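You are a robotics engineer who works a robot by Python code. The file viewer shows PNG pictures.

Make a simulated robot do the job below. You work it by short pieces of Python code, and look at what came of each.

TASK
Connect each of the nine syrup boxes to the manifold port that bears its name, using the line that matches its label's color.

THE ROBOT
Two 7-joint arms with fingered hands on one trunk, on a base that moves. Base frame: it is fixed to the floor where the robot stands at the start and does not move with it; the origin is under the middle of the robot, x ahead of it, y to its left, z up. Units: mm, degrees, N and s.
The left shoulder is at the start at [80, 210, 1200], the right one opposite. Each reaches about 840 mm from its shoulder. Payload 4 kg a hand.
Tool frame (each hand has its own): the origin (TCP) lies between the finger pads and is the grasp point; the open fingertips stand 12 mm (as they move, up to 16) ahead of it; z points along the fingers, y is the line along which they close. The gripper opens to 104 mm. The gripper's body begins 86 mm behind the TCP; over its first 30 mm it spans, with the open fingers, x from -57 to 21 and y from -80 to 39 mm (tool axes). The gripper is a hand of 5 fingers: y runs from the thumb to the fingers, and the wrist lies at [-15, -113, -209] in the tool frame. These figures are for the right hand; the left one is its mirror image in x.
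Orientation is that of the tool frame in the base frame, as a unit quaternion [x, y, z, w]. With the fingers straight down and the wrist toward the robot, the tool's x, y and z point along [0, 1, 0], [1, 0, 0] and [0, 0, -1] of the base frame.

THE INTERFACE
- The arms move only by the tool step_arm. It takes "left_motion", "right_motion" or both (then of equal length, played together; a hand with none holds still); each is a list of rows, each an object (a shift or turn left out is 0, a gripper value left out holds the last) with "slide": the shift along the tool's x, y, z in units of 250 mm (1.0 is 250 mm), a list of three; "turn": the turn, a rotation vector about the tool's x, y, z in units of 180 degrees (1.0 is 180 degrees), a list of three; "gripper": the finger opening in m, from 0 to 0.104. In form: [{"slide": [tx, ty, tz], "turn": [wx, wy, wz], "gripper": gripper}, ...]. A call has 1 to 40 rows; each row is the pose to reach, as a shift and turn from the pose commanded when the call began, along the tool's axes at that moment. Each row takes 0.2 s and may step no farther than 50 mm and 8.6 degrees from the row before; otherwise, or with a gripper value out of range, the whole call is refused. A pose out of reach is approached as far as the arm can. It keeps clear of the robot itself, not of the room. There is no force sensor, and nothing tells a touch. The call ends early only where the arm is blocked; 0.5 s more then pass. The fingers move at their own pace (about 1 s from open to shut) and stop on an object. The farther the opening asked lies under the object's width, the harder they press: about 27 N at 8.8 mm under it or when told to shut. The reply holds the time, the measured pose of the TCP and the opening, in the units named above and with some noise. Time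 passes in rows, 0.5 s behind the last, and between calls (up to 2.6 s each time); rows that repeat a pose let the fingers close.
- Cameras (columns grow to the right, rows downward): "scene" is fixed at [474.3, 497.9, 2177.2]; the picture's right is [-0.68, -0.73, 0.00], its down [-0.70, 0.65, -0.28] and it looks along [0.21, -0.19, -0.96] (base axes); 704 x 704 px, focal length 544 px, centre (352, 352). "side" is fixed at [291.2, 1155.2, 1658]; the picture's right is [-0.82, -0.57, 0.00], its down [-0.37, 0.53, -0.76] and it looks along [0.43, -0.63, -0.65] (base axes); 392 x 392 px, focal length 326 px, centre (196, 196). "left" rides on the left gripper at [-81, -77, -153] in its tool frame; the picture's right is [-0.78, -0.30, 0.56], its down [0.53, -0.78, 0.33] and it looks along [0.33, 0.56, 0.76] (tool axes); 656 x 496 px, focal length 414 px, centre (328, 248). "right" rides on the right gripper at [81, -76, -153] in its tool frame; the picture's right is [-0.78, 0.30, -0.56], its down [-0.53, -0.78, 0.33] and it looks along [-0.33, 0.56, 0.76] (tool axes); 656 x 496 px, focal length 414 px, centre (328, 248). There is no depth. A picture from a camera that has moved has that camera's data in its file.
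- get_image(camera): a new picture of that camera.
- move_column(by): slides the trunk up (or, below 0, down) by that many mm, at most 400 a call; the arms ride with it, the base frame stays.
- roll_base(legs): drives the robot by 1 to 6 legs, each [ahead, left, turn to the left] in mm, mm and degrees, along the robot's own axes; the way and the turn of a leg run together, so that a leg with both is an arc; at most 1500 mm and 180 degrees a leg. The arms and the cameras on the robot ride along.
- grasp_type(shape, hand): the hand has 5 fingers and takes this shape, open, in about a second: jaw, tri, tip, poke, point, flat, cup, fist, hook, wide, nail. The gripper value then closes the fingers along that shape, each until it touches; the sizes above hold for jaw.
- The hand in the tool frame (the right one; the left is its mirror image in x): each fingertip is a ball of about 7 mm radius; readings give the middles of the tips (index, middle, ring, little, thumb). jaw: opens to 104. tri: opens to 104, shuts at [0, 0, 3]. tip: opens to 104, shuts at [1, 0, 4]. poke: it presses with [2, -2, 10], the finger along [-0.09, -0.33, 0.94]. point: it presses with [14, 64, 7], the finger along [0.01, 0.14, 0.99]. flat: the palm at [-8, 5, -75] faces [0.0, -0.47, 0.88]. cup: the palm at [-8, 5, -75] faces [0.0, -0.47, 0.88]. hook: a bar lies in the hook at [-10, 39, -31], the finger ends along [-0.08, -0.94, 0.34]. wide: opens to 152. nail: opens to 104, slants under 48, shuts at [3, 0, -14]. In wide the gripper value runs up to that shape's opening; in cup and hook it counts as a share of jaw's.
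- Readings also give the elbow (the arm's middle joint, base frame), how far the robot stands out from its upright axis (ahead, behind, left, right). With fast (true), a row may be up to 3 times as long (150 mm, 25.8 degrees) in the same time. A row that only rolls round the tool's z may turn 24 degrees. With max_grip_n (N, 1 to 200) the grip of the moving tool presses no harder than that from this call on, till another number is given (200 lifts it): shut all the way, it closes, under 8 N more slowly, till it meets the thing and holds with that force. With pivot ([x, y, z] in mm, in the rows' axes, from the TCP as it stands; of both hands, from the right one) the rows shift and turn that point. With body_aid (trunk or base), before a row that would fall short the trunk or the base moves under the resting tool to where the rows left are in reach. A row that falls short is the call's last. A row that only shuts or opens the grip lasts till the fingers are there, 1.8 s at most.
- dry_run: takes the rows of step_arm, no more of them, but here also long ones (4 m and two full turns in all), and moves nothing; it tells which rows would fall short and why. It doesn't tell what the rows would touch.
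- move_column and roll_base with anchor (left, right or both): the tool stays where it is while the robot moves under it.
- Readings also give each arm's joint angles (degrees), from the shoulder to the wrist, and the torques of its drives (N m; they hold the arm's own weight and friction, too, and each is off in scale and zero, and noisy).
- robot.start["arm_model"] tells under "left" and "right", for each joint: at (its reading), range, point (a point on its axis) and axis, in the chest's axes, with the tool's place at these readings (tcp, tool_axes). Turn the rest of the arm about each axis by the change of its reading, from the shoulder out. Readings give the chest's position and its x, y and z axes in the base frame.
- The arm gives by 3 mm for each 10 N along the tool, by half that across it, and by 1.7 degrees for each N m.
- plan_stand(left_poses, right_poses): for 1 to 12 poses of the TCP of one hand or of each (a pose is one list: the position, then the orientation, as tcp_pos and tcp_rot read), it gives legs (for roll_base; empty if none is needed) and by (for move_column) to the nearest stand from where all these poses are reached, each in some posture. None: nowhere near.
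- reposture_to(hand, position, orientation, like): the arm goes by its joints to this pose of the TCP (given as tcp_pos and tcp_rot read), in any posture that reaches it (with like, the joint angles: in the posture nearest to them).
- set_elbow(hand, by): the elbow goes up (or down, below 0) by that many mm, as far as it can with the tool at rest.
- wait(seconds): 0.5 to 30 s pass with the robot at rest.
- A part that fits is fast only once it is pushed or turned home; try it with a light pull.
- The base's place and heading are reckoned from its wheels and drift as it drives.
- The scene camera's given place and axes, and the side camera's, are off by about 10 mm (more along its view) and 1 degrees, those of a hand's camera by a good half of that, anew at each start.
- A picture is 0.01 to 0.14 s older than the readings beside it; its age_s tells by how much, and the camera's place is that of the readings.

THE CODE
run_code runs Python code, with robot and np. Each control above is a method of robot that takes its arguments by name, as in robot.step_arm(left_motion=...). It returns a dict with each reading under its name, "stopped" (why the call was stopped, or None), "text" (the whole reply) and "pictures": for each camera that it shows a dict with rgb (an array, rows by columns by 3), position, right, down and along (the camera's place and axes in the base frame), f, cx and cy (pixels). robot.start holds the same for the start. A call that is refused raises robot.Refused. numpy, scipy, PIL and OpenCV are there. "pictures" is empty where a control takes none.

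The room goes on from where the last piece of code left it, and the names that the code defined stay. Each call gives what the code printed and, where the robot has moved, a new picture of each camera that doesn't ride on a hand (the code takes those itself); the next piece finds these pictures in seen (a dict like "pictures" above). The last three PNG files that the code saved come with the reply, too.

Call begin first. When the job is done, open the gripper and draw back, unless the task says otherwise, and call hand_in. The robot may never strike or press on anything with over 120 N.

Request:
begin()

```text
The code runs in /workdir/runs/start0.
clock: 0.0
left_tcp_pos: [419.1, 333.8, 1105.7]
left_tcp_rot: [0.707, 0.707, 0.0, -0.001]
left_gripper_width: 103.6
left_shape: jaw
left_fingertips: [[-6.5, 58.5, 3.4], [10.5, 59.1, 3.9], [28.7, 58.9, 0.6], [43.9, 56.9, -19.4], [-0.6, -58.3, 2.2]]
left_joint angles: [63.4, 65.2, -34.4, 115.1, 60.9, -115.3, 18.9]
left_joint torques: [0.47, 10.15, 4.12, 0.41, -0.29, 0.67, -0.02]
left_elbow: [188.6, 448.9, 1058.4]
right_tcp_pos: [518.1, -399.7, 1088.8]
right_tcp_rot: [0.707, 0.707, -0.001, 0.0]
right_gripper_width: 103.6
right_shape: jaw
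right_fingertips: [[5.7, 58.1, 2.8], [-10.5, 58.4, 4.6], [-28.2, 59.0, 0.3], [-43.2, 56.9, -18.6], [-0.6, -59.9, 1.8]]
right_joint angles: [54.0, 64.7, -30.1, 90.5, 47.1, -104.7, 0.2]
right_joint torques: [-0.62, 11.28, 4.14, 1.61, -0.16, 0.8, 0.11]
right_elbow: [224.2, -428.6, 1054.2]
trunk travel left (down, up): [-575.0, 265.0]
robot x, y, heading: [0.1, -3.4, -0.2]
stands out: [594.0, 270.0, 525.0, 493.0]
chest position: [3.0, 0.3, 1199.0]
chest axes: [[1.0, 0.0, -0.0023], [0.0, 1.0, 0.0], [0.0023, 0.0, 1.0]]
at 0 s; pictures: scene, side
```

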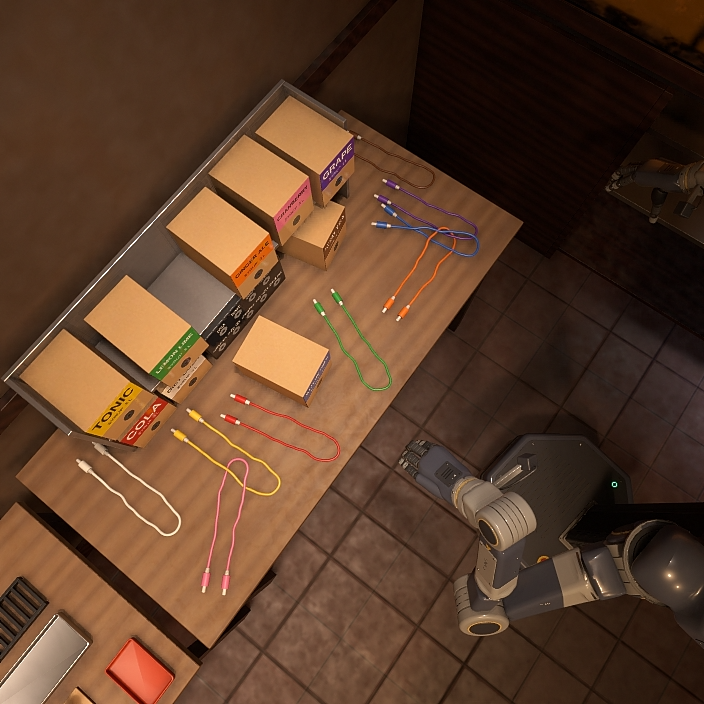

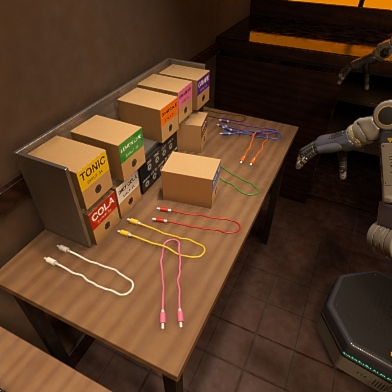

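```python
from PIL import Image
import os
print(os.getcwd())
st=robot.start
for k,v in st.items():
    if k not in('pictures',): print(k, v)
for k,p in st['pictures'].items():
    print(k,{a:b for a,b in p.items() if a!='rgb'})
im=Image.fromarray(st['pictures']['scene']['rgb']); im.crop((0,60,540,660)).resize((1350,1500),Image.LANCZOS).save('a.png')
im=Image.fromarray(st['pictures']['side']['rgb']); im.resize((1176,1176),Image.LANCZOS).save('b.png')
print([m for m in dir(robot) if not m.startswith('_')])
```

```text
/workdir/runs/start0
stopped None
text clock: 0.0
left_tcp_pos: [419.1, 333.8, 1105.7]
left_tcp_rot: [0.707, 0.707, 0.0, -0.001]
left_gripper_width: 103.6
left_shape: jaw
left_fingertips: [[-6.5, 58.5, 3.4], [10.5, 59.1, 3.9], [28.7, 58.9, 0.6], [43.9, 56.9, -19.4], [-0.6, -58.3, 2.2]]
left_joint angles: [63.4, 65.2, -34.4, 115.1, 60.9, -115.3, 18.9]
left_joint torques: [0.47, 10.15, 4.12, 0.41, -0.29, 0.67, -0.02]
left_elbow: [188.6, 448.9, 1058.4]
right_tcp_pos: [518.1, -399.7, 1088.8]
right_tcp_rot: [0.707, 0.707, -0.001, 0.0]
right_gripper_width: 103.6
right_shape: jaw
right_fingertips: [[5.7, 58.1, 2.8], [-10.5, 58.4, 4.6], [-28.2, 59.0, 0.3], [-43.2, 56.9, -18.6], [-0.6, -59.9, 1.8]]
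right_joint angles: [54.0, 64.7, -30.1, 90.5, 47.1, -104.7, 0.2]
right_joint torques: [-0.62, 11.28, 4.14, 1.61, -0.16, 0.8, 0.11]
right_elbow: [224.2, -428.6, 1054.2]
trunk travel left (down, up): [-575.0, 265.0]
robot x, y, heading: [0.1, -3.4, -0.2]
stands out: [594.0, 270.0, 525.0, 493.0]
chest position: [3.0, 0.3, 1199.0]
chest axes: [[1.0, 0.0, -0.0023], [0.0, 1.0, 0.0], [0.0023, 0.0, 1.0]]
clock 0.0
left_tcp_pos [419.1, 333.8, 1105.7]
left_tcp_rot [0.707, 0.707, 0.0, -0.001]
left_gripper_width 103.6
left_shape jaw
left_fingertips [[-6.5, 58.5, 3.4], [10.5, 59.1, 3.9], [28.7, 58.9, 0.6], [43.9, 56.9, -19.4], [-0.6, -58.3, 2.2]]
left_joint angles [63.4, 65.2, -34.4, 115.1, 60.9, -115.3, 18.9]
left_joint torques [0.47, 10.15, 4.12, 0.41, -0.29, 0.67, -0.02]
left_elbow [188.6, 448.9, 1058.4]
right_tcp_pos [518.1, -399.7, 1088.8]
right_tcp_rot [0.707, 0.707, -0.001, 0.0]
right_gripper_width 103.6
right_shape jaw
right_fingertips [[5.7, 58.1, 2.8], [-10.5, 58.4, 4.6], [-28.2, 59.0, 0.3], [-43.2, 56.9, -18.6], [-0.6, -59.9, 1.8]]
right_joint angles [54.0, 64.7, -30.1, 90.5, 47.1, -104.7, 0.2]
right_joint torques [-0.62, 11.28, 4.14, 1.61, -0.16, 0.8, 0.11]
right_elbow [224.2, -428.6, 1054.2]
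trunk travel left (down, up) [-575.0, 265.0]
robot x, y, heading [0.1, -3.4, -0.2]
stands out [594.0, 270.0, 525.0, 493.0]
chest position [3.0, 0.3, 1199.0]
chest axes [[1.0, 0.0, -0.0023], [0.0, 1.0, 0.0], [0.0023, 0.0, 1.0]]
arm_model {'left': {'at': [63.43, 65.16, -34.36, 115.12, 60.91, -115.33, 18.9], 'range': [[-107.0, 107.0], [-66.0, 124.0], [-147.0, 147.0], [2.0, 147.0], [-164.0, 164.0], [-115.0, 115.0], [-172.0, 172.0]], 'point': [[77.0, 210.1, 70.3], [77.2, 210.1, 0.3], [113.8, 283.1, -37.5], [186.1, 452.4, -140.5], [213.8, 409.2, -56.9], [300.1, 349.5, 118.0], [342.4, 349.5, 62.2]], 'axis': [[-0.0023, 0.0, 1.0], [0.8944, -0.4472, 0.0021], [-0.4068, -0.8117, 0.4191], [0.6335, -0.5812, -0.5107], [-0.4231, 0.2923, -0.8576], [-0.258, -0.9462, -0.1952], [-0.604, 0.0003, 0.797]], 'slides': [False, False, False, False, False, False, False], 'tcp': [414.1, 334.4, -90.9], 'tool_axes': [[-0.0001, 1.0, -0.0004], [1.0, 0.0001, 0.0028], [0.0028, -0.0004, -1.0]]}, 'right': {'at': [54.01, 64.7, -30.15, 90.46, 47.06, -104.73, 0.17], 'range': [[-107.0, 107.0], [-66.0, 124.0], [-147.0, 147.0], [2.0, 147.0], [-164.0, 164.0], [-115.0, 115.0], [-172.0, 172.0]], 'point': [[77.0, -209.9, 70.3], [77.2, -209.9, 0.3], [125.1, -275.8, -38.1], [224.5, -429.3, -143.2], [273.0, -414.5, -59.3], [398.9, -414.1, 101.2], [441.2, -414.1, 45.4]], 'axis': [[0.0023, 0.0, -1.0], [-0.8091, -0.5876, -0.0019], [0.5323, -0.7315, -0.4261], [-0.5746, -0.6818, 0.4528], [0.6174, 0.0021, 0.7866], [0.0019, -1.0, 0.0012], [0.6038, 0.0002, -0.7971]], 'slides': [False, False, False, False, False, False, False], 'tcp': [512.9, -399.0, -107.7], 'tool_axes': [[0.0005, 1.0, 0.0006], [1.0, -0.0005, 0.0025], [0.0025, 0.0006, -1.0]]}}
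scene {'position': array([ 474.3,  497.9, 2177.2]), 'right': array([-0.682 , -0.7314,  0.    ]), 'down': array([-0.7012,  0.6538, -0.2844]), 'along': array([ 0.208 , -0.194 , -0.9587]), 'f': 544.1, 'cx': 352.0, 'cy': 352.0, 'age_s': 0.118}
right {'position': array([ 440.9, -316.6, 1240.9]), 'right': array([ 0.2964, -0.7763,  0.5564]), 'down': array([-0.7776, -0.5344, -0.3314]), 'along': array([ 0.5545, -0.3344, -0.7621]), 'f': 414.1, 'cx': 328.0, 'cy': 248.0, 'age_s': 0.112}
left {'position': array([ 343.8,  252.8, 1260.1]), 'right': array([-0.2971, -0.7763, -0.556 ]), 'down': array([-0.7771,  0.5349, -0.3316]), 'along': array([ 0.5547,  0.3335, -0.7623]), 'f': 414.1, 'cx': 328.0, 'cy': 248.0, 'age_s': 0.086}
side {'position': array([ 291.2, 1155.2, 1658. ]), 'right': array([-0.8236, -0.5672,  0.    ]), 'down': array([-0.3682,  0.5347, -0.7606]), 'along': array([ 0.4314, -0.6264, -0.6492]), 'f': 325.7, 'cx': 196.0, 'cy': 196.0, 'age_s': 0.11}
['Refused', 'start']
at 0 s; pictures: a.png, b.png
```

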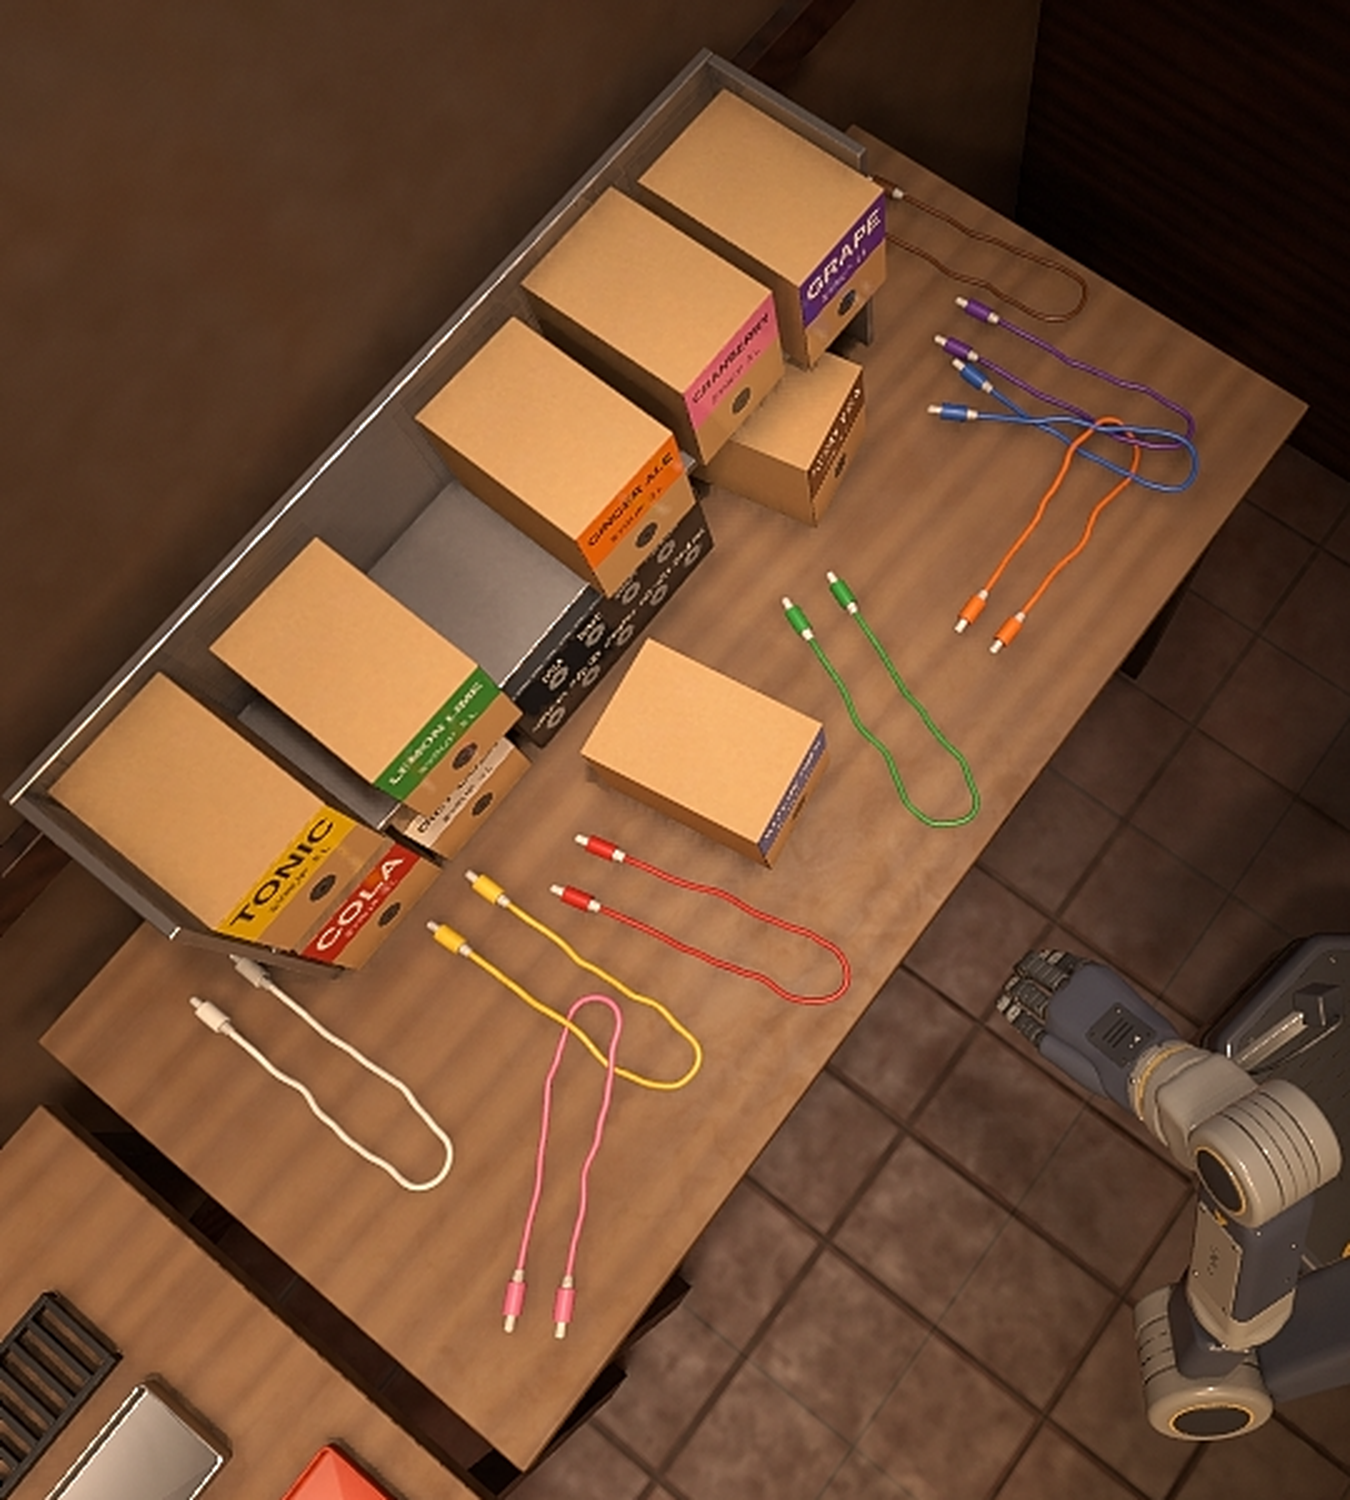

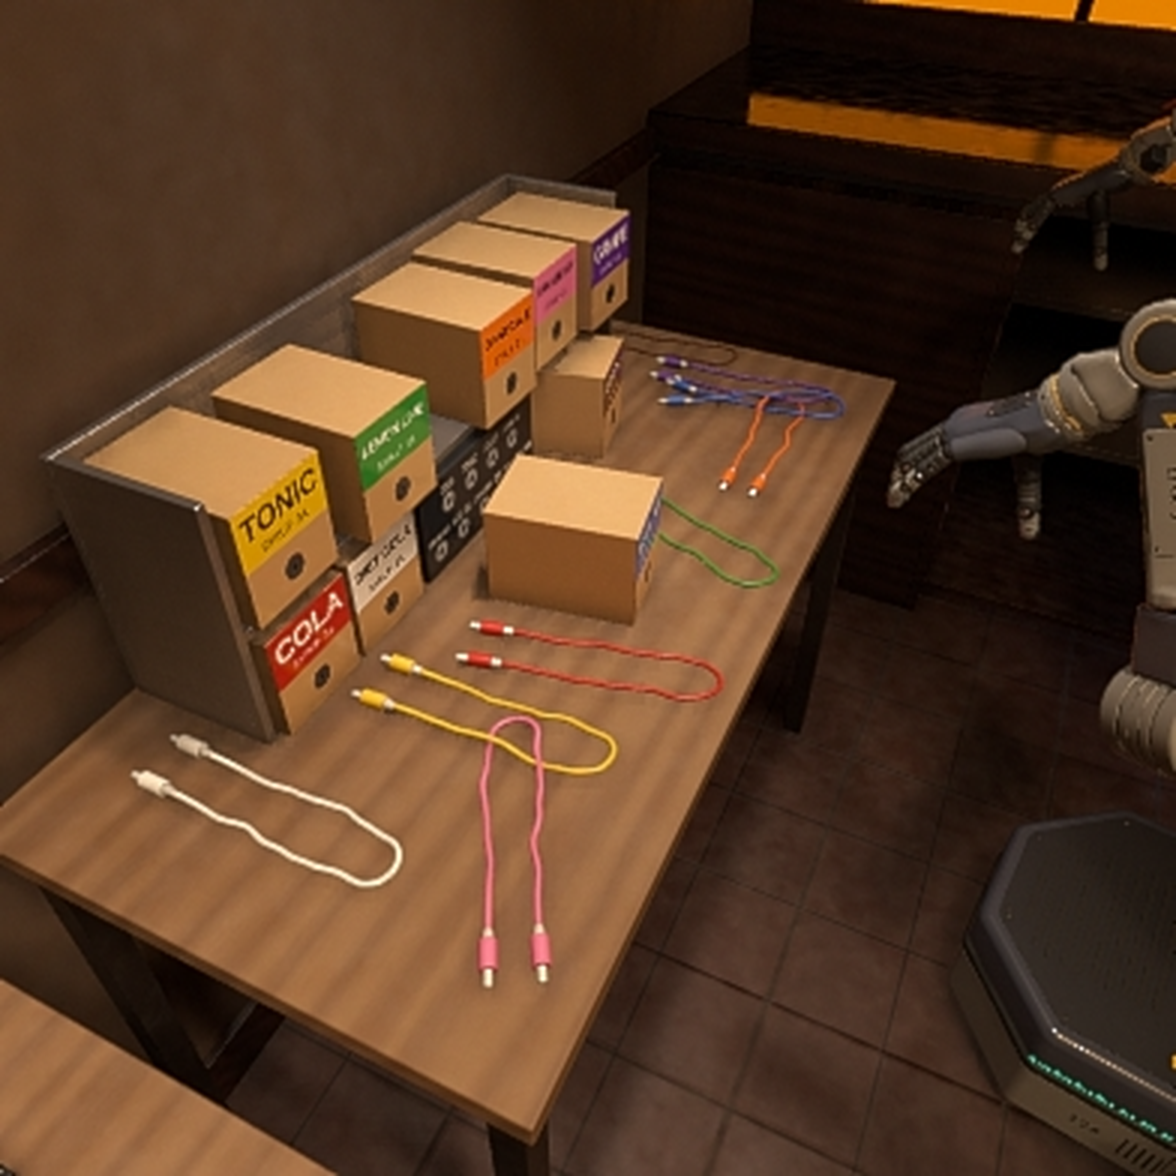

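```python
import numpy as np, cv2, time
from scipy.spatial.transform import Rotation as Rot
np.set_printoptions(precision=1,suppress=True,linewidth=150)
def ray(p,u,v):
    d=np.array(p['along'])+np.array(p['right'])*(u-p['cx'])/p['f']+np.array(p['down'])*(v-p['cy'])/p['f']
    return np.array(p['position'],float),d/np.linalg.norm(d)
def hit(p,u,v,val,ax=2):
    o,d=ray(p,u,v); return o+d*(val-o[ax])/d[ax]
def proj(p,X):
    d=np.array(X,float)-np.array(p['position']); z=d@np.array(p['along'])
    return np.array([p['cx']+p['f']*(d@np.array(p['right']))/z,p['cy']+p['f']*(d@np.array(p['down']))/z]).T
def tri(obs):
    A=np.zeros((3,3));b=np.zeros(3);rs=[]
    for p,u,v in obs:
        o,d=ray(p,u,v);M=np.eye(3)-np.outer(d,d);A+=M;b+=M@o;rs.append((o,M))
    X=np.linalg.solve(A,b)
    return X,[round(float(np.linalg.norm(M@(X-o))),1) for o,M in rs]
S0=st['pictures']['scene'];D0=st['pictures']['side']
def sa(x,y): return (S0,x/2.5-0.3,y/2.5+60-0.3)
def sb(x,y): return (D0,x/3-0.33,y/3-0.33)
for n,a,b in [('corner near left',(517,1470),(535,1130)),('corner near right',(1307,406),(895,380)),('corner far left',(40,1043),(-2,850)),
 ('pink1',(513,1300),(488,950)),('pink2',(564,1305),(541,945)),('white1',(210,1015),(150,782)),('red1',(600,848),(490,627)),('red2',(575,897),(480,660)),
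 ('or1',(972,610),(730,473)),('tonic port',(322,887),(294,566)),('cola port',(390,915),(322,675)),('diet',(482,804),(392,602)),('lemon',(464,755),(402,488)),('ginger',(646,535),(511,382)),('cran',(741,400),(557,329)),('grape',(846,302),(610,292)),
 ('bluebox top nl',(757,846),(634,535)),('bluebox top nr',(822,723),(661,476)),('bluebox top fl',(581,750),(484,514)),('bluebox top fr',(649,640),(520,456)),
 ('man ll',(555,718),(441,550)),('man ul',(558,678),(448,500))]:
    print(n,*tri([sa(*a),sb(*b)]))
Image.fromarray(np.hstack([st['pictures']['left']['rgb'],st['pictures']['right']['rgb']])).save('a.png')
```

```text
corner near left [491.5 926.7 848.2] [6.6, 6.6]
corner near right [ 711.7 -364.2  852.7] [3.1, 3.1]
corner far left [1078.  1023.7  853.7] [2.2, 2.2]
pink1 [603.2 838.7 871.6] [10.0, 10.0]
pink2 [569.2 808.2 869.4] [9.9, 9.9]
white1 [990.3 891.7 878.9] [10.1, 10.1]
red1 [863.5 518.8 872.1] [7.0, 7.0]
red2 [842.  566.6 868.9] [5.2, 5.2]
or1 [787.2  79.3 878.9] [0.6, 0.6]
tonic port [ 941.2  707.2 1055.4] [6.3, 6.3]
cola port [940.5 705.1 902.7] [8.1, 8.1]
diet [964.9 573.9 901. ] [6.1, 6.1]
lemon [ 949.2  548.7 1054.8] [4.2, 4.2]
ginger [ 996.3  301.2 1057.8] [1.8, 1.8]
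cran [1038.3  148.3 1058.2] [0.3, 0.3]
grape [1047.1    6.4 1058.6] [1.9, 1.9]
bluebox top nl [733.  414.2 999.7] [6.8, 6.8]
bluebox top nr [775.2 294.1 996.4] [3.1, 3.1]
bluebox top fl [906.3 470.3 991.3] [3.1, 3.1]
bluebox top fr [942.1 356.9 997.4] [2.2, 2.2]
man ll [983.5 467.1 901.2] [5.2, 5.2]
man ul [988.1 441.2 960.7] [4.4, 4.4]
at 0 s; pictures: a.png
```

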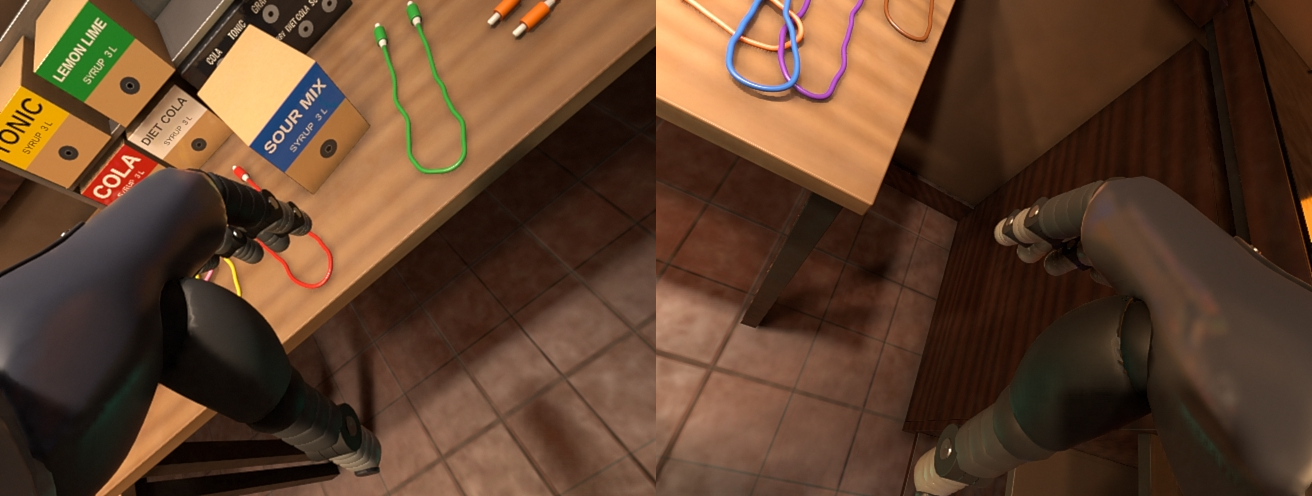

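```python
R_=dict(st)
def upd(r):
    global R_
    for k,v in r.items():
        if k not in('pictures',): R_[k]=v
    if r.get('stopped'): print('STOPPED:',r['stopped'])
    return r
ims=[]
for sh in ['tri','tip','nail']:
    r=upd(robot.grasp_type(shape=sh,hand='right'))
    print(sh,r['right_gripper_width'],r['right_fingertips'])
    for g in [0.04,0.018]:
        r=upd(robot.step_arm(right_motion=[{'gripper':g}]))
        print('  ',g,r['right_gripper_width'],r['right_fingertips'], list(r['pictures']))
    ims.append(robot.get_image(camera='right')['pictures']['right']['rgb'])
    r=upd(robot.step_arm(right_motion=[{'gripper':0.104}]))
Image.fromarray(np.hstack(ims)).save('a.png')
print(r['text'])
```

```text
tri 101.8 [[8.8, 58.1, 3.4], [-8.7, 58.0, 4.1], [-24.1, -8.3, -51.2], [-37.4, -9.4, -55.1], [-0.6, -59.9, 1.8]]
   0.04 39.3 [[8.3, 26.5, 4.3], [-8.8, 27.3, 4.0], [-24.9, -6.7, -55.4], [-35.6, -7.6, -62.0], [0.0, -28.2, 2.8]] []
   0.018 17.2 [[8.7, 15.9, 3.5], [-9.1, 15.4, 4.4], [-24.9, -6.7, -55.4], [-36.3, -8.8, -62.0], [0.0, -16.3, 3.2]] []
tip 97.0 [[1.8, 57.6, 3.1], [-9.4, -2.7, -42.6], [-24.9, -6.7, -55.4], [-36.3, -8.8, -62.0], [-0.2, -59.2, 2.4]]
   0.04 38.4 [[-0.2, 26.8, 4.1], [-8.8, -4.8, -47.0], [-25.1, -6.5, -54.8], [-36.5, -8.6, -62.2], [0.2, -27.9, 2.7]] []
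   0.018 18.2 [[1.7, 11.4, 2.6], [-8.3, -3.9, -48.1], [-24.9, -7.1, -56.3], [-36.8, -8.2, -62.5], [0.6, -12.6, 2.4]] []
nail 97.3 [[-0.6, 58.4, 2.3], [-8.9, -3.7, -47.1], [-25.2, -6.6, -55.2], [-36.8, -8.2, -62.5], [-0.2, -60.1, 2.3]]
   0.04 40.5 [[1.3, 27.1, -14.0], [-8.9, -3.7, -47.1], [-25.2, -6.6, -55.2], [-36.0, -7.3, -62.4], [0.7, -28.2, -14.8]] []
   0.018 17.8 [[2.0, 16.1, -13.6], [-8.9, -3.7, -47.1], [-25.2, -6.6, -55.2], [-36.0, -7.3, -62.4], [2.7, -15.8, -14.2]] []
clock: 20.2
left_tcp_pos: [418.8, 333.7, 1106.2]
left_tcp_rot: [0.707, 0.707, -0.001, -0.002]
left_gripper_width: 103.6
left_shape: jaw
left_fingertips: [[-6.5, 58.5, 3.4], [10.5, 59.1, 3.9], [28.7, 58.9, 0.6], [43.9, 56.9, -19.4], [-0.6, -58.3, 2.2]]
left_joint angles: [63.4, 65.3, -34.3, 115.1, 61.0, -115.4, 19.0]
left_joint torques: [0.06, 10.26, 3.11, 0.16, -0.28, 0.66, -0.03]
left_elbow: [189.1, 453.8, 1058.0]
right_tcp_pos: [517.4, -397.9, 1090.3]
right_tcp_rot: [0.707, 0.707, -0.001, -0.001]
right_gripper_width: 103.5
right_shape: nail
right_fingertips: [[0.1, 57.1, 2.5], [-8.9, -3.7, -47.1], [-25.2, -6.6, -55.2], [-36.0, -7.3, -62.4], [-0.1, -59.1, 1.9]]
right_joint angles: [54.1, 64.8, -30.1, 90.7, 47.1, -105.0, 0.3]
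right_joint torques: [-0.6, 11.3, 3.73, 1.25, -0.19, 0.73, 0.09]
right_elbow: [227.4, -428.9, 1057.8]
right joints allow a turn about the tool's z of: [80.0, -100.0]
trunk travel left (down, up): [-575.0, 265.0]
robot x, y, heading: [0.1, -3.4, -0.2]
stands out: [584.0, 270.0, 525.0, 493.0]
chest position: [3.0, 0.3, 1199.0]
chest axes: [[1.0, 0.0, -0.0023], [0.0, 1.0, 0.0001], [0.0023, -0.0001, 1.0]]
at 20 s; pictures: scene, side, a.png
```

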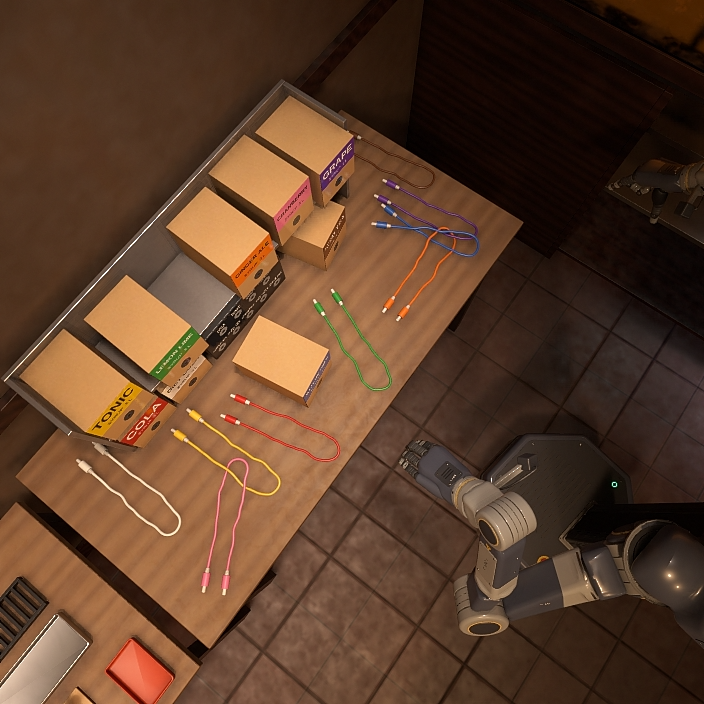

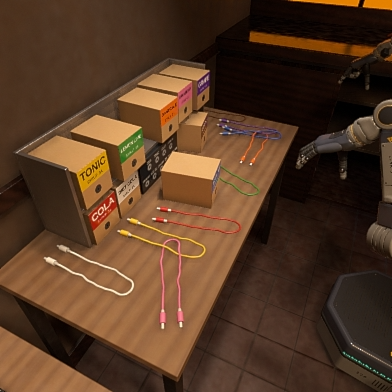

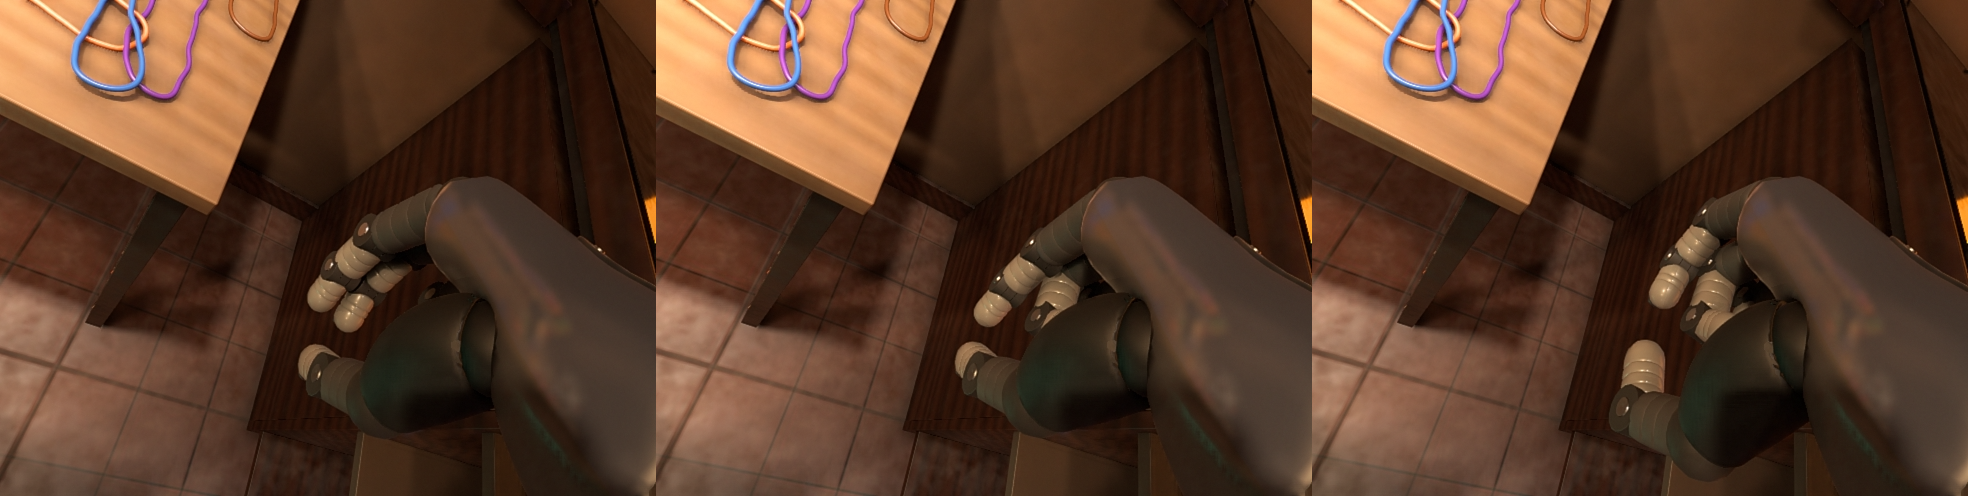

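```python
lib=r'''
import numpy as np, cv2
from PIL import Image
from scipy.spatial.transform import Rotation as Rot, Slerp
from scipy.optimize import least_squares
def Rq(q): return Rot.from_quat(q).as_matrix()
def rv(v): return Rot.from_rotvec(np.radians(v)).as_matrix()
def Rz(a): return rv([0,0,a])
def Ry(a): return rv([0,a,0])
def Rx(a): return rv([a,0,0])
def ang(A,B): return np.degrees(np.linalg.norm(Rot.from_matrix(A.T@B).as_rotvec()))
AM=robot.start['arm_model']
def fk_chest(h,q,full=False):
    m=AM[h];R=np.eye(3);t=np.zeros(3);pts=[]
    for i in range(7):
        a=np.array(m['axis'][i]);a=a/np.linalg.norm(a);p=np.array(m['point'][i])
        pts.append(R@p+t)
        Ri=rv(a*(q[i]-m['at'][i]));ti=p-Ri@p
        t=R@ti+t;R=R@Ri
    P=R@np.array(m['tcp'])+t;RR=R@np.array(m['tool_axes']).T
    return (P,RR,np.array(pts)) if full else (P,RR)
def chest(): return np.array(R_['chest position']),np.array(R_['chest axes']).T
def fk(h,q,ch=None):
    c,C=ch or chest();P,RR,pts=fk_chest(h,q,True)
    return C@P+c,C@RR,pts@C.T+c
def meas(h): return np.array(R_[h+'_tcp_pos'],float),Rq(R_[h+'_tcp_rot'])
def joints(h): return np.array(R_[h+'_joint angles'],float)
'''
exec(lib)
for h in('left','right'):
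    P,RR,pts=fk(h,joints(h));p,r=meas(h);print(P-p,ang(RR,r));print(pts)
    print(fk_chest(h,np.zeros(7),True))
```

```text
[-2.   0.9  1.7] 0.29448062693469534
[[  80.2  210.4 1269.1]
 [  80.2  210.4 1199.1]
 [ 116.8  283.5 1161.5]
 [ 189.1  453.  1058.8]
 [ 216.8  409.6 1142.3]
 [ 303.2  349.6 1317. ]
 [ 345.4  349.7 1261.1]]
(array([  43.7,  195. , -835.1]), array([[ 0. ,  0.8, -0.6],
       [ 1. , -0. ,  0. ],
       [ 0. , -0.6, -0.8]]), array([[  77. ,  210.1,   70.3],
       [  77.2,  210.1,    0.3],
       [  77.3,  210.1,  -89.7],
       [  57.8,  210. , -299.7],
       [  78. ,  210.1, -395.7],
       [  78.5,  210. , -599.7],
       [  78.6,  210. , -669.7]]))
[-3.1 -0.9  0.9] 0.1991883602777295
[[  80.2 -209.6 1269.1]
 [  80.2 -209.6 1199.1]
 [ 127.9 -275.6 1160.7]
 [ 227.  -429.4 1055.7]
 [ 275.3 -414.3 1139.7]
 [ 400.8 -413.4 1300.4]
 [ 443.  -413.6 1244.5]]
(array([  44. , -194.9, -835.1]), array([[ 0. ,  0.8, -0.6],
       [ 1. ,  0. ,  0. ],
       [ 0. , -0.6, -0.8]]), array([[  77. , -209.9,   70.3],
       [  77.2, -209.9,    0.3],
       [  77.4, -209.9,  -89.8],
       [  57.9, -209.9, -299.8],
       [  78.1, -209.9, -395.7],
       [  78.7, -209.9, -599.7],
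       [  78.9, -209.9, -669.7]]))
at 20 s; pictures: none, as the robot has not moved
```

```python
r=upd(robot.grasp_type(shape='tri',hand='right'))
r=upd(robot.grasp_type(shape='tri',hand='left'))
r=upd(robot.move_column(by=100))
r=upd(robot.roll_base(legs=[[0,0,9.9],[170,190,0]]))
print(r['text'])
for h in('left','right'):
    r=robot.get_image(camera=h);p=r['pictures'][h];print([k for k in r])
    P,RR=meas(h)
    print(h,RR.T@(np.array(p['position'])-P)); print(np.round(RR.T@np.array([p['right'],p['down'],p['along']]).T,3).tolist())
Image.fromarray(np.hstack([robot.get_image(camera=h)['pictures'][h]['rgb'] for h in('left','right')])).save('a.png')
```

```text
clock: 26.9
left_tcp_pos: [494.5, 623.2, 1206.9]
left_tcp_rot: [0.642, 0.767, -0.002, -0.001]
left_gripper_width: 102.1
left_shape: tri
left_fingertips: [[-8.3, 57.5, 3.3], [8.6, 59.7, 4.0], [24.8, -7.5, -54.9], [35.9, -9.3, -62.1], [0.0, -60.5, 1.9]]
left_joint angles: [63.4, 65.0, -34.5, 115.2, 60.8, -115.3, 18.9]
left_joint torques: [0.64, 10.47, 3.9, 0.38, -0.18, 0.55, 0.01]
left_elbow: [244.6, 697.8, 1158.5]
right_tcp_pos: [719.6, -81.5, 1190.3]
right_tcp_rot: [0.641, 0.767, -0.003, -0.002]
right_gripper_width: 101.3
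right_shape: tri
right_fingertips: [[8.7, 57.4, 2.9], [-8.7, 58.8, 4.2], [-25.2, -6.6, -55.2], [-36.0, -7.3, -62.4], [-0.1, -59.1, 1.9]]
right_joint angles: [54.1, 64.6, -30.2, 90.6, 47.1, -104.9, 0.2]
right_joint torques: [-0.21, 11.34, 3.98, 1.85, -0.05, 0.65, 0.15]
right_elbow: [437.5, -160.5, 1157.9]
trunk travel left (down, up): [-676.0, 164.0]
robot x, y, heading: [133.7, 220.0, 10.1]
stands out: [595.0, 270.0, 525.0, 492.0]
chest position: [143.6, 221.3, 1302.5]
chest axes: [[0.9844, 0.1762, -0.0032], [-0.1762, 0.9844, -0.0007], [0.003, 0.0012, 1.0]]
['stopped', 'text', 'taken', 'pictures']
left [ -80.6  -75.2 -152.9]
[[-0.775, 0.536, 0.335], [-0.296, -0.776, 0.557], [0.558, 0.333, 0.76]]
['stopped', 'text', 'taken', 'pictures']
right [  82.1  -77.8 -152.3]
[[-0.777, -0.533, -0.335], [0.294, -0.777, 0.556], [-0.557, 0.333, 0.761]]
at 27 s; pictures: scene, side, a.png
```

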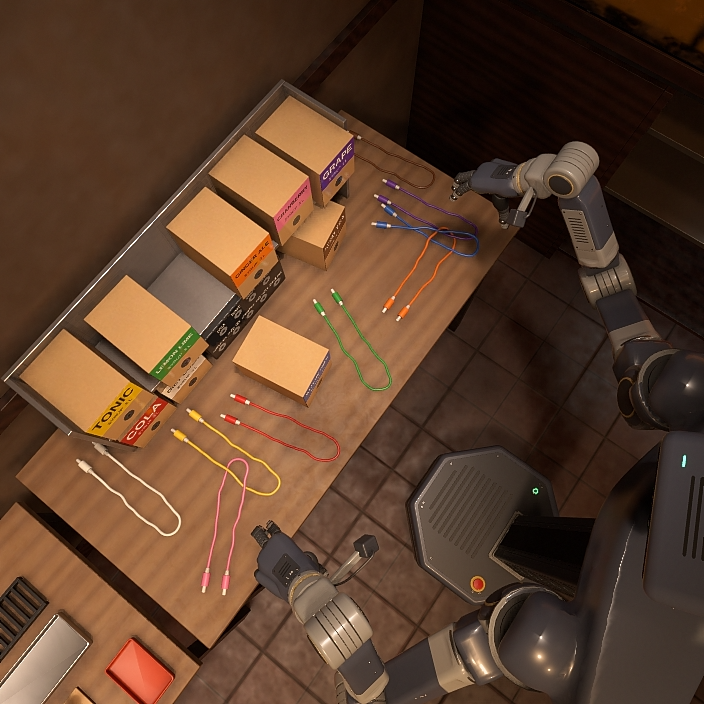

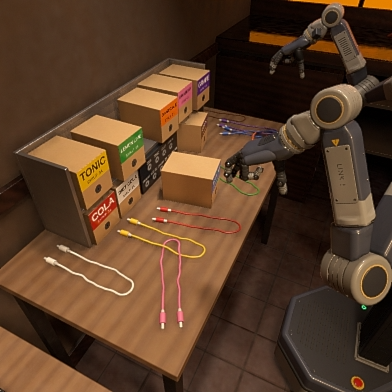

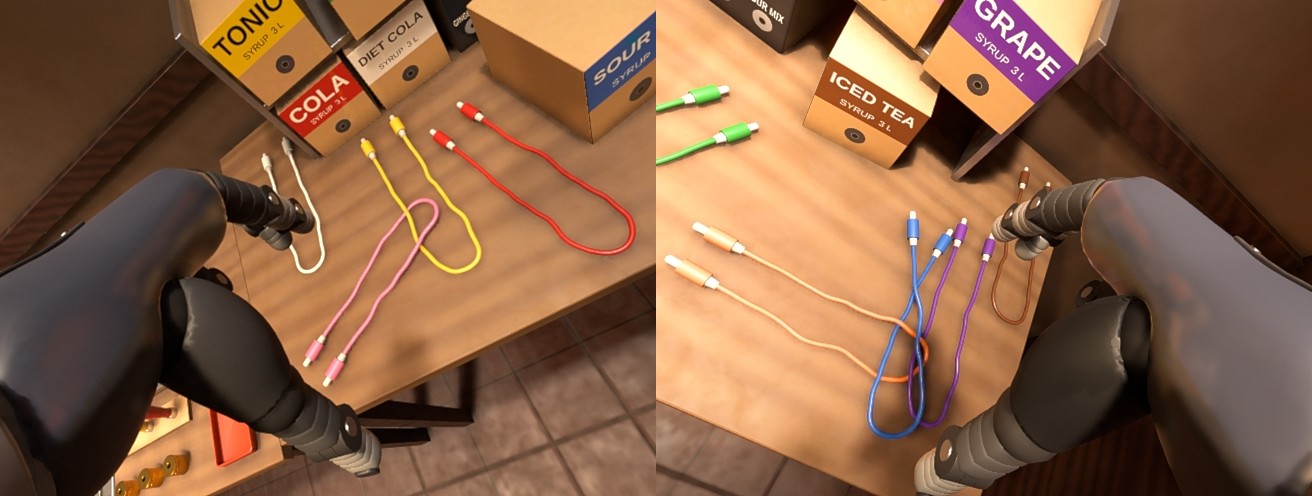

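```python
lib2=r'''
TH=10.0; TT=Rz(-TH)   # table frame = TT @ base frame
def meas(h): return TT@np.array(R_[h+'_tcp_pos'],float),TT@Rq(R_[h+'_tcp_rot'])
def chest(): return TT@np.array(R_['chest position']),TT@np.array(R_['chest axes']).T
def conv(p):
    q=dict(p)
    for k in('position','right','down','along'): q[k]=TT@np.array(p[k],float)
    return q
def orth(M):
    U,_,Vt=np.linalg.svd(M);return U@Vt
CAMP={'left':np.array([-81.,-76.6,-153]),'right':np.array([81.,-76.4,-153])}
CAMR={'left':orth(np.array([[-0.776,0.534,0.334],[-0.296,-0.777,0.556],[0.557,0.333,0.761]])),'right':orth(np.array([[-0.776,-0.534,-0.334],[0.296,-0.777,0.556],[-0.557,0.333,0.761]]))}
PICS=[]
def pic(c):
    p=conv(robot.get_image(camera=c)['pictures'][c]);p['cam']=c;p['id']=len(PICS);PICS.append(p);return p
CMD={}
def sync(h=None):
    for k in ([h] if h else ['left','right']): CMD[k]=meas(k)
def path_rows(h,wps,step=40,astep=7):
    P0,R0=CMD[h];rows=[];Pa,Ra=P0,R0
    for w in wps:
        Pb=Pa if w[0] is None else np.array(w[0],float);Rb=Ra if w[1] is None else w[1];g=w[2] if len(w)>2 else None
        d=Rot.from_matrix(Ra.T@Rb).as_rotvec()
        n=max(1,int(np.ceil(np.linalg.norm(Pb-Pa)/step-1e-6)),int(np.ceil(np.degrees(np.linalg.norm(d))/astep-1e-6)))
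        for i in range(1,n+1):
            rows.append((Pa+(Pb-Pa)*i/n,Ra@Rot.from_rotvec(d*i/n).as_matrix(),g))
        Pa,Ra=Pb,Rb
    return rows
def enc(h,rows):
    P0,R0=CMD[h];out=[]
    for P,R,g in rows:
        o={'slide':(R0.T@(P-P0)/250).tolist(),'turn':(Rot.from_matrix(R0.T@R).as_rotvec()/np.pi).tolist()}
        if g is not None:o['gripper']=g/1000
        out.append(o)
    return out
def play(h,rows,**kw):
    r=None
    while rows:
        k=0;R0=CMD[h][1]
        while k<min(40,len(rows)) and ang(R0,rows[k][1])<170:k+=1
        ch,rows=rows[:k],rows[k:]
        r=upd(robot.step_arm(**{h+'_motion':enc(h,ch)},**kw))
        if r['stopped']:
            sync(h);return r
        CMD[h]=(ch[-1][0],ch[-1][1])
    return r
def go(h,P=None,R=None,g=None,step=40,astep=7,**kw): return play(h,path_rows(h,[(P,R,g)],step,astep),**kw)
def gop(h,wps,step=40,astep=7,**kw): return play(h,path_rows(h,wps,step,astep),**kw)
def rel(h,d,**kw): return go(h,CMD[h][0]+np.array(d,float),**kw)
def grip(h,g,**kw): return play(h,[(CMD[h][0],CMD[h][1],g)],**kw)
def err(h):
    P,R=meas(h);return P-CMD[h][0],np.degrees(Rot.from_matrix(R@CMD[h][1].T).as_rotvec())
def show(h):
    e=err(h);print(h,'P',meas(h)[0],'err',e[0],e[1],'w',R_[h+'_gripper_width'],'q',joints(h),'t',R_['clock'])
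def repost(h,P,R,like=None):
    kw={} if like is None else {'like':[float(x) for x in like]}
    r=upd(robot.reposture_to(hand=h,position=(TT.T@np.array(P,float)).tolist(),orientation=Rot.from_matrix(TT.T@R).as_quat().tolist(),**kw))
    if r['stopped']: sync(h)
    else: CMD[h]=(np.array(P,float),R)
    return r
def dry(h,wps):
    r=robot.dry_run(**{h+'_motion':enc(h,path_rows(h,wps,150,25))});return r['text']
def ik(h,P,R,q0=None,ch=None,wm=0.05):
    rg=np.array(AM[h]['range']);ch=ch or chest()
    q0=np.clip(joints(h) if q0 is None else np.array(q0,float),rg[:,0]+.1,rg[:,1]-.1)
    mid=rg.mean(1);half=(rg[:,1]-rg[:,0])/2
    def f(q):
        p,r,_=fk(h,q,ch)
        return np.r_[p-P,3*np.degrees(Rot.from_matrix(r.T@R).as_rotvec()),wm*20*((q-mid)/half)**3]
    s=least_squares(f,q0,bounds=(rg[:,0],rg[:,1]),max_nfev=60)
    e=f(s.x);return s.x,float(np.linalg.norm(e[:6])),float(np.min(np.minimum(s.x-rg[:,0],rg[:,1]-s.x)))
def save(ims,name='a.png'):
    ims=[i['rgb'] if isinstance(i,dict) else i for i in ims];H=max(i.shape[0] for i in ims)
    Image.fromarray(np.hstack([np.pad(i,((0,H-i.shape[0]),(0,0),(0,0))) for i in ims])).save(name)
def crop(p,c,half=60,s=5,marks=[],grid=False):
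    im=p['rgb'] if isinstance(p,dict) else p;x0=int(round(c[0]))-half;y0=int(round(c[1]))-half
    M=np.array([[s,0,-x0*s+(s-1)/2],[0,s,-y0*s+(s-1)/2]],float)
    o=cv2.warpAffine(im,M,(2*half*s,2*half*s),flags=cv2.INTER_CUBIC)
    for m in marks:
        q=M@np.array([m[0],m[1],1]);cv2.drawMarker(o,(int(round(q[0])),int(round(q[1]))),tuple(m[2]) if len(m)>2 else (0,255,255),cv2.MARKER_CROSS,12,1)
    if grid:
        for x in range((x0//20+1)*20,x0+2*half,20):
            X=int((x-x0)*s+s//2);cv2.line(o,(X,0),(X,8),(255,255,255),1);cv2.putText(o,str(x),(X-12,20),0,0.4,(255,255,255),1)
        for y in range((y0//20+1)*20,y0+2*half,20):
            Y=int((y-y0)*s+s//2);cv2.line(o,(0,Y),(8,Y),(255,255,255),1);cv2.putText(o,str(y),(10,Y+4),0,0.4,(255,255,255),1)
    return o
def ortho(p,O,ex,ey,w,hh,s=4):
    # rectified view of the plane O+a*ex+b*ey, a in [0,w], b in [0,hh]; s px per mm
    a,b=np.meshgrid((np.arange(int(w*s))+.5)/s,(np.arange(int(hh*s))+.5)/s)
    X=np.array(O,float)+a[...,None]*np.array(ex,float)+b[...,None]*np.array(ey,float)
    d=X-p['position'];z=d@p['along'];z=np.where(z>1,z,1e-6)
    U=p['cx']+p['f']*(d@p['right'])/z;V=p['cy']+p['f']*(d@p['down'])/z
    return cv2.remap(p['rgb'],np.clip(U,-1e4,1e4).astype(np.float32),np.clip(V,-1e4,1e4).astype(np.float32),cv2.INTER_CUBIC)
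def top(p,u0,u1,v0,v1,z,s=2,gs=50):
    o=ortho(p,(u1,v1,z),(0,-1,0),(-1,0,0),v1-v0,u1-u0,s)
    for v in range(int(np.ceil(v0/gs)*gs),int(v1),gs):
        X=int((v1-v)*s);cv2.putText(o,str(v),(X-12,12),0,0.4,(255,255,255),1)
        for u in range(int(np.ceil(u0/gs)*gs),int(u1),gs): cv2.drawMarker(o,(X,int((u1-u)*s)),(0,255,255),cv2.MARKER_CROSS,5,1)
    for u in range(int(np.ceil(u0/gs)*gs),int(u1),gs): cv2.putText(o,str(u),(0,int((u1-u)*s)+4),0,0.4,(255,255,255),1)
    return o
def front(p,u,v0,v1,z0,z1,s=3,gs=50):
    o=ortho(p,(u,v1,z1),(0,-1,0),(0,0,-1),v1-v0,z1-z0,s)
    for v in range(int(np.ceil(v0/gs)*gs),int(v1),gs):
        X=int((v1-v)*s);cv2.putText(o,str(v),(X-12,12),0,0.4,(255,255,255),1)
        for z in range(int(np.ceil(z0/gs)*gs),int(z1),gs): cv2.drawMarker(o,(X,int((z1-z)*s)),(0,255,255),cv2.MARKER_CROSS,5,1)
    for z in range(int(np.ceil(z0/gs)*gs),int(z1),gs): cv2.putText(o,str(z),(0,int((z1-z)*s)+4),0,0.4,(255,255,255),1)
    return o
RDOWN=np.array([[0,1,0],[1,0,0],[0,0,-1.]])
'''
exec(lib2);sync()
open('lib.py','w').write(lib+lib2)
sc=conv(seen['scene'])
save([top(sc,600,1300,-520,880,862,s=1.2,gs=100)])
print(chest())
```

```text
(array([ 179.8,  193. , 1302.5]), array([[ 1., -0.,  0.],
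       [ 0.,  1.,  0.],
       [-0., -0.,  1.]]))
at 27 s; pictures: a.png
```

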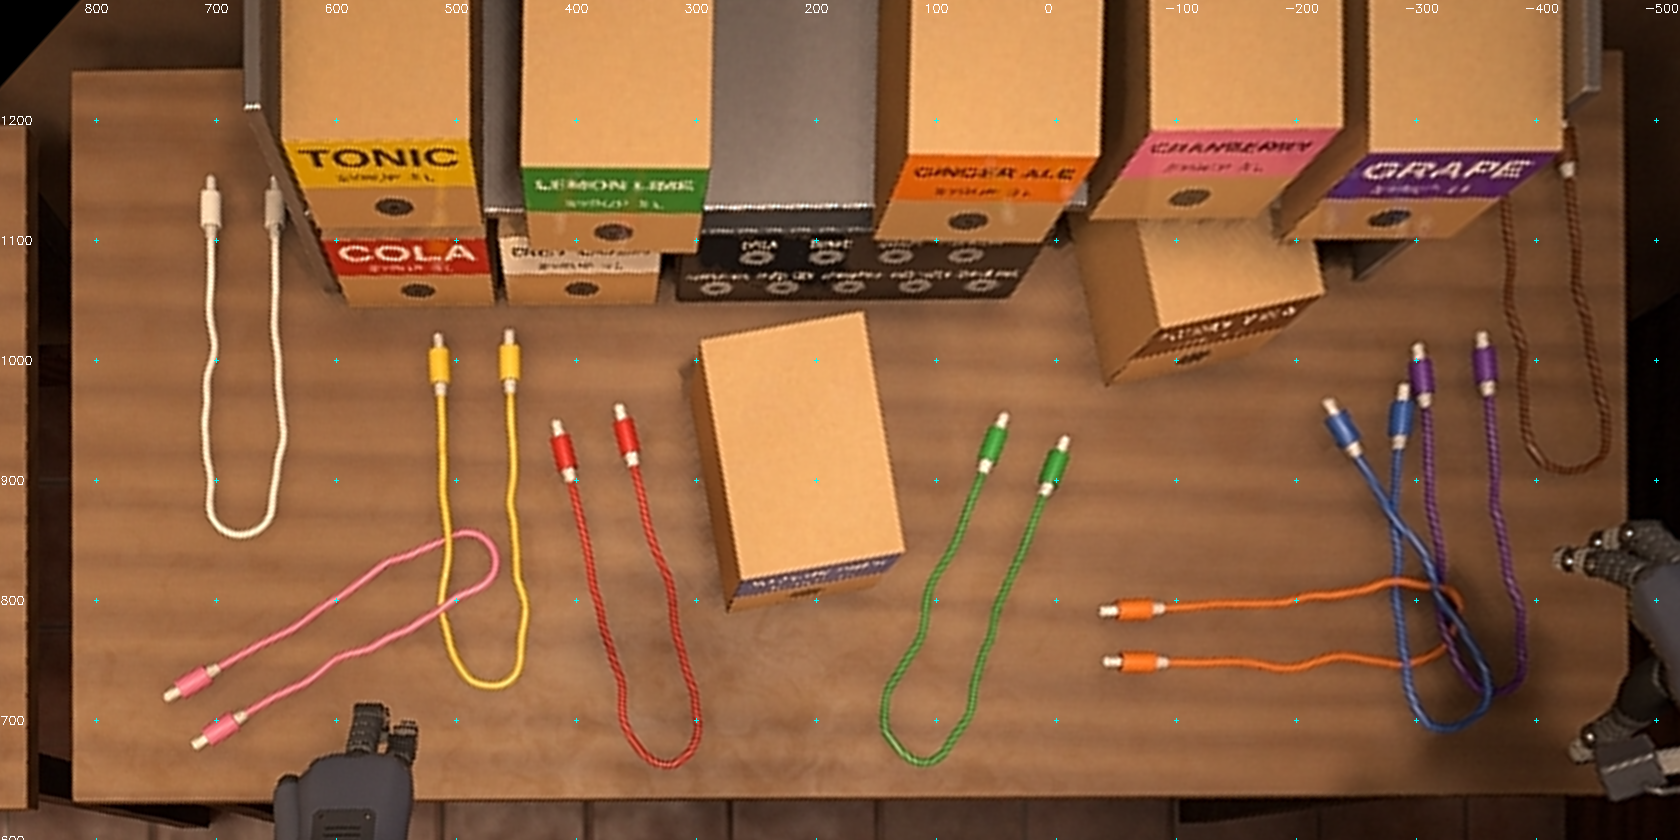

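```python
lib3=r'''
def GR(h,psi=0,phi=45,rho=0):
    # tool orientation: plug axis heading psi, hand leaned back by phi, rolled by rho about the plug axis
    s,c=np.sin(np.radians(phi)),np.cos(np.radians(phi));m=1 if h=='right' else -1
    x=m*np.array([c,0,s]);z=np.array([s,0,-c]);y=np.cross(z,x)
    return Rz(psi)@Rx(rho)@np.array([x,y,z]).T
def campose(h,P,R): return P+R@CAMP[h],R@CAMR[h]
def look(h,cpos,tgt,roll=0,px=None):
    # tool pose putting the camera at cpos, tgt at pixel px (default: free part of the picture)
    if px is None: px=(230,190) if h=='right' else (426,190)
    a=np.array(tgt,float)-np.array(cpos,float);a/=np.linalg.norm(a)
    r=np.cross(a,[0,0,1.]) if abs(a[2])<0.98 else np.array([0,-1.,0]);r=r-a*(r@a);r/=np.linalg.norm(r);d=np.cross(a,r)
    C=np.array([r,d,a]).T@Rz(roll)
    e=np.array([(px[0]-328)/414.1,(px[1]-248)/414.1,1]);e/=np.linalg.norm(e)
    k=np.cross(e,[0,0,1.]);Q=Rot.from_rotvec(k/ (np.linalg.norm(k)+1e-12)*np.arccos(e[2])).as_matrix()
    R=C@Q@CAMR[h].T
    return np.array(cpos,float)-R@CAMP[h],R
'''
exec(lib3);open('lib.py','a').write(lib3)
for cu,cz in[(330,1200),(330,1300),(400,1250)]:
  ch=(np.array([cu,193,cz]),np.eye(3));print('chest',cu,cz)
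  for P in[(1025,280,900),(1025,150,900),(1025,60,900),(1025,-170,1055),(900,0,868),(950,-280,868)]:
    for phi in(45,):
        q,e,m=ik('right',np.array(P,float),GR('right',0,phi),q0=[30,50,-20,70,30,-40,-40],ch=ch)
        print(P,phi,q,round(e,1),round(m),fk('right',q,ch)[2][3])
```

```text
chest 330 1200
(1025, 280, 900) 45 [-41.4  73.7  19.7   2.  -76.2 -73.9 159.4] 23.2 0 [ 615.   175.1 1098.3]
(1025, 150, 900) 45 [-42.2  59.2  37.9  34.  -86.3 -71.3 138.9] 0.0 32 [ 584.1  160.  1033.5]
(1025, 60, 900) 45 [-39.3  50.4  39.   51.5 -78.2 -65.6 124.9] 0.0 47 [571.2 133.  997.6]
(1025, -170, 1055) 45 [-11.7  56.3  29.   72.3 -50.6 -70.3  82. ] 0.0 45 [ 640.5   41.2 1019.7]
(900, 0, 868) 45 [-30.2  18.2  11.4  86.8 -53.4 -79.1 122.4] 0.0 36 [470.8  24.3 909.3]
(950, -280, 868) 45 [  2.6  30.1  28.9  73.7 -32.5 -47.3  80.8] 0.0 68 [543.3 -13.4 932.2]
chest 330 1300
(1025, 280, 900) 45 [-40.4  64.9  28.3   2.  -86.3 -62.9 166.1] 45.0 0 [ 602.5  161.6 1157.5]
(1025, 150, 900) 45 [-31.6  62.2   5.9   3.2 -66.9 -67.  163.8] 0.1 1 [ 624.7  119.2 1143.4]
(1025, 60, 900) 45 [-36.5  49.6  47.2  33.8 -93.2 -56.  143.3] 0.0 29 [ 575.4  125.7 1095.9]
(1025, -170, 1055) 45 [-15.1  47.1  36.2  68.5 -53.  -57.8  89.3] 0.0 57 [ 606.2   48.8 1084.6]
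(900, 0, 868) 45 [-34.5  15.4  17.5  71.2 -58.7 -67.  137.4] 0.0 35 [ 454.8   22.7 1006. ]
(950, -280, 868) 45 [ -8.5  33.8  57.1  57.4 -46.8 -24.8  80.8] 0.0 55 [ 561.5   23.  1045.3]
chest 400 1250
(1025, 280, 900) 45 [-46.6  68.2  10.1   2.  -66.3 -80.6 167. ] 3.1 0 [ 661.2  182.8 1121.2]
(1025, 150, 900) 45 [-44.2  41.4  18.2  50.8 -66.6 -79.9 140.8] 0.0 31 [ 605.5  116.1 1013.1]
(1025, 60, 900) 45 [-40.6  32.6  24.5  65.6 -64.4 -73.2 129.5] 0.0 42 [583.5  84.5 987.9]
(1025, -170, 1055) 45 [-17.4  40.8  33.3  90.1 -45.5 -71.   79.2] 0.0 44 [ 649.4   48.3 1012.6]
(900, 0, 868) 45 [-29.1   3.5   2.9  93.2 -53.4 -80.  133.5] 0.0 35 [476.1 -16.6 949.6]
(950, -280, 868) 45 [  0.1  15.5  32.2  82.3 -26.4 -42.2  81. ] 0.0 65 [541.7  -6.3 956.8]
at 27 s; pictures: none, as the robot has not moved
```

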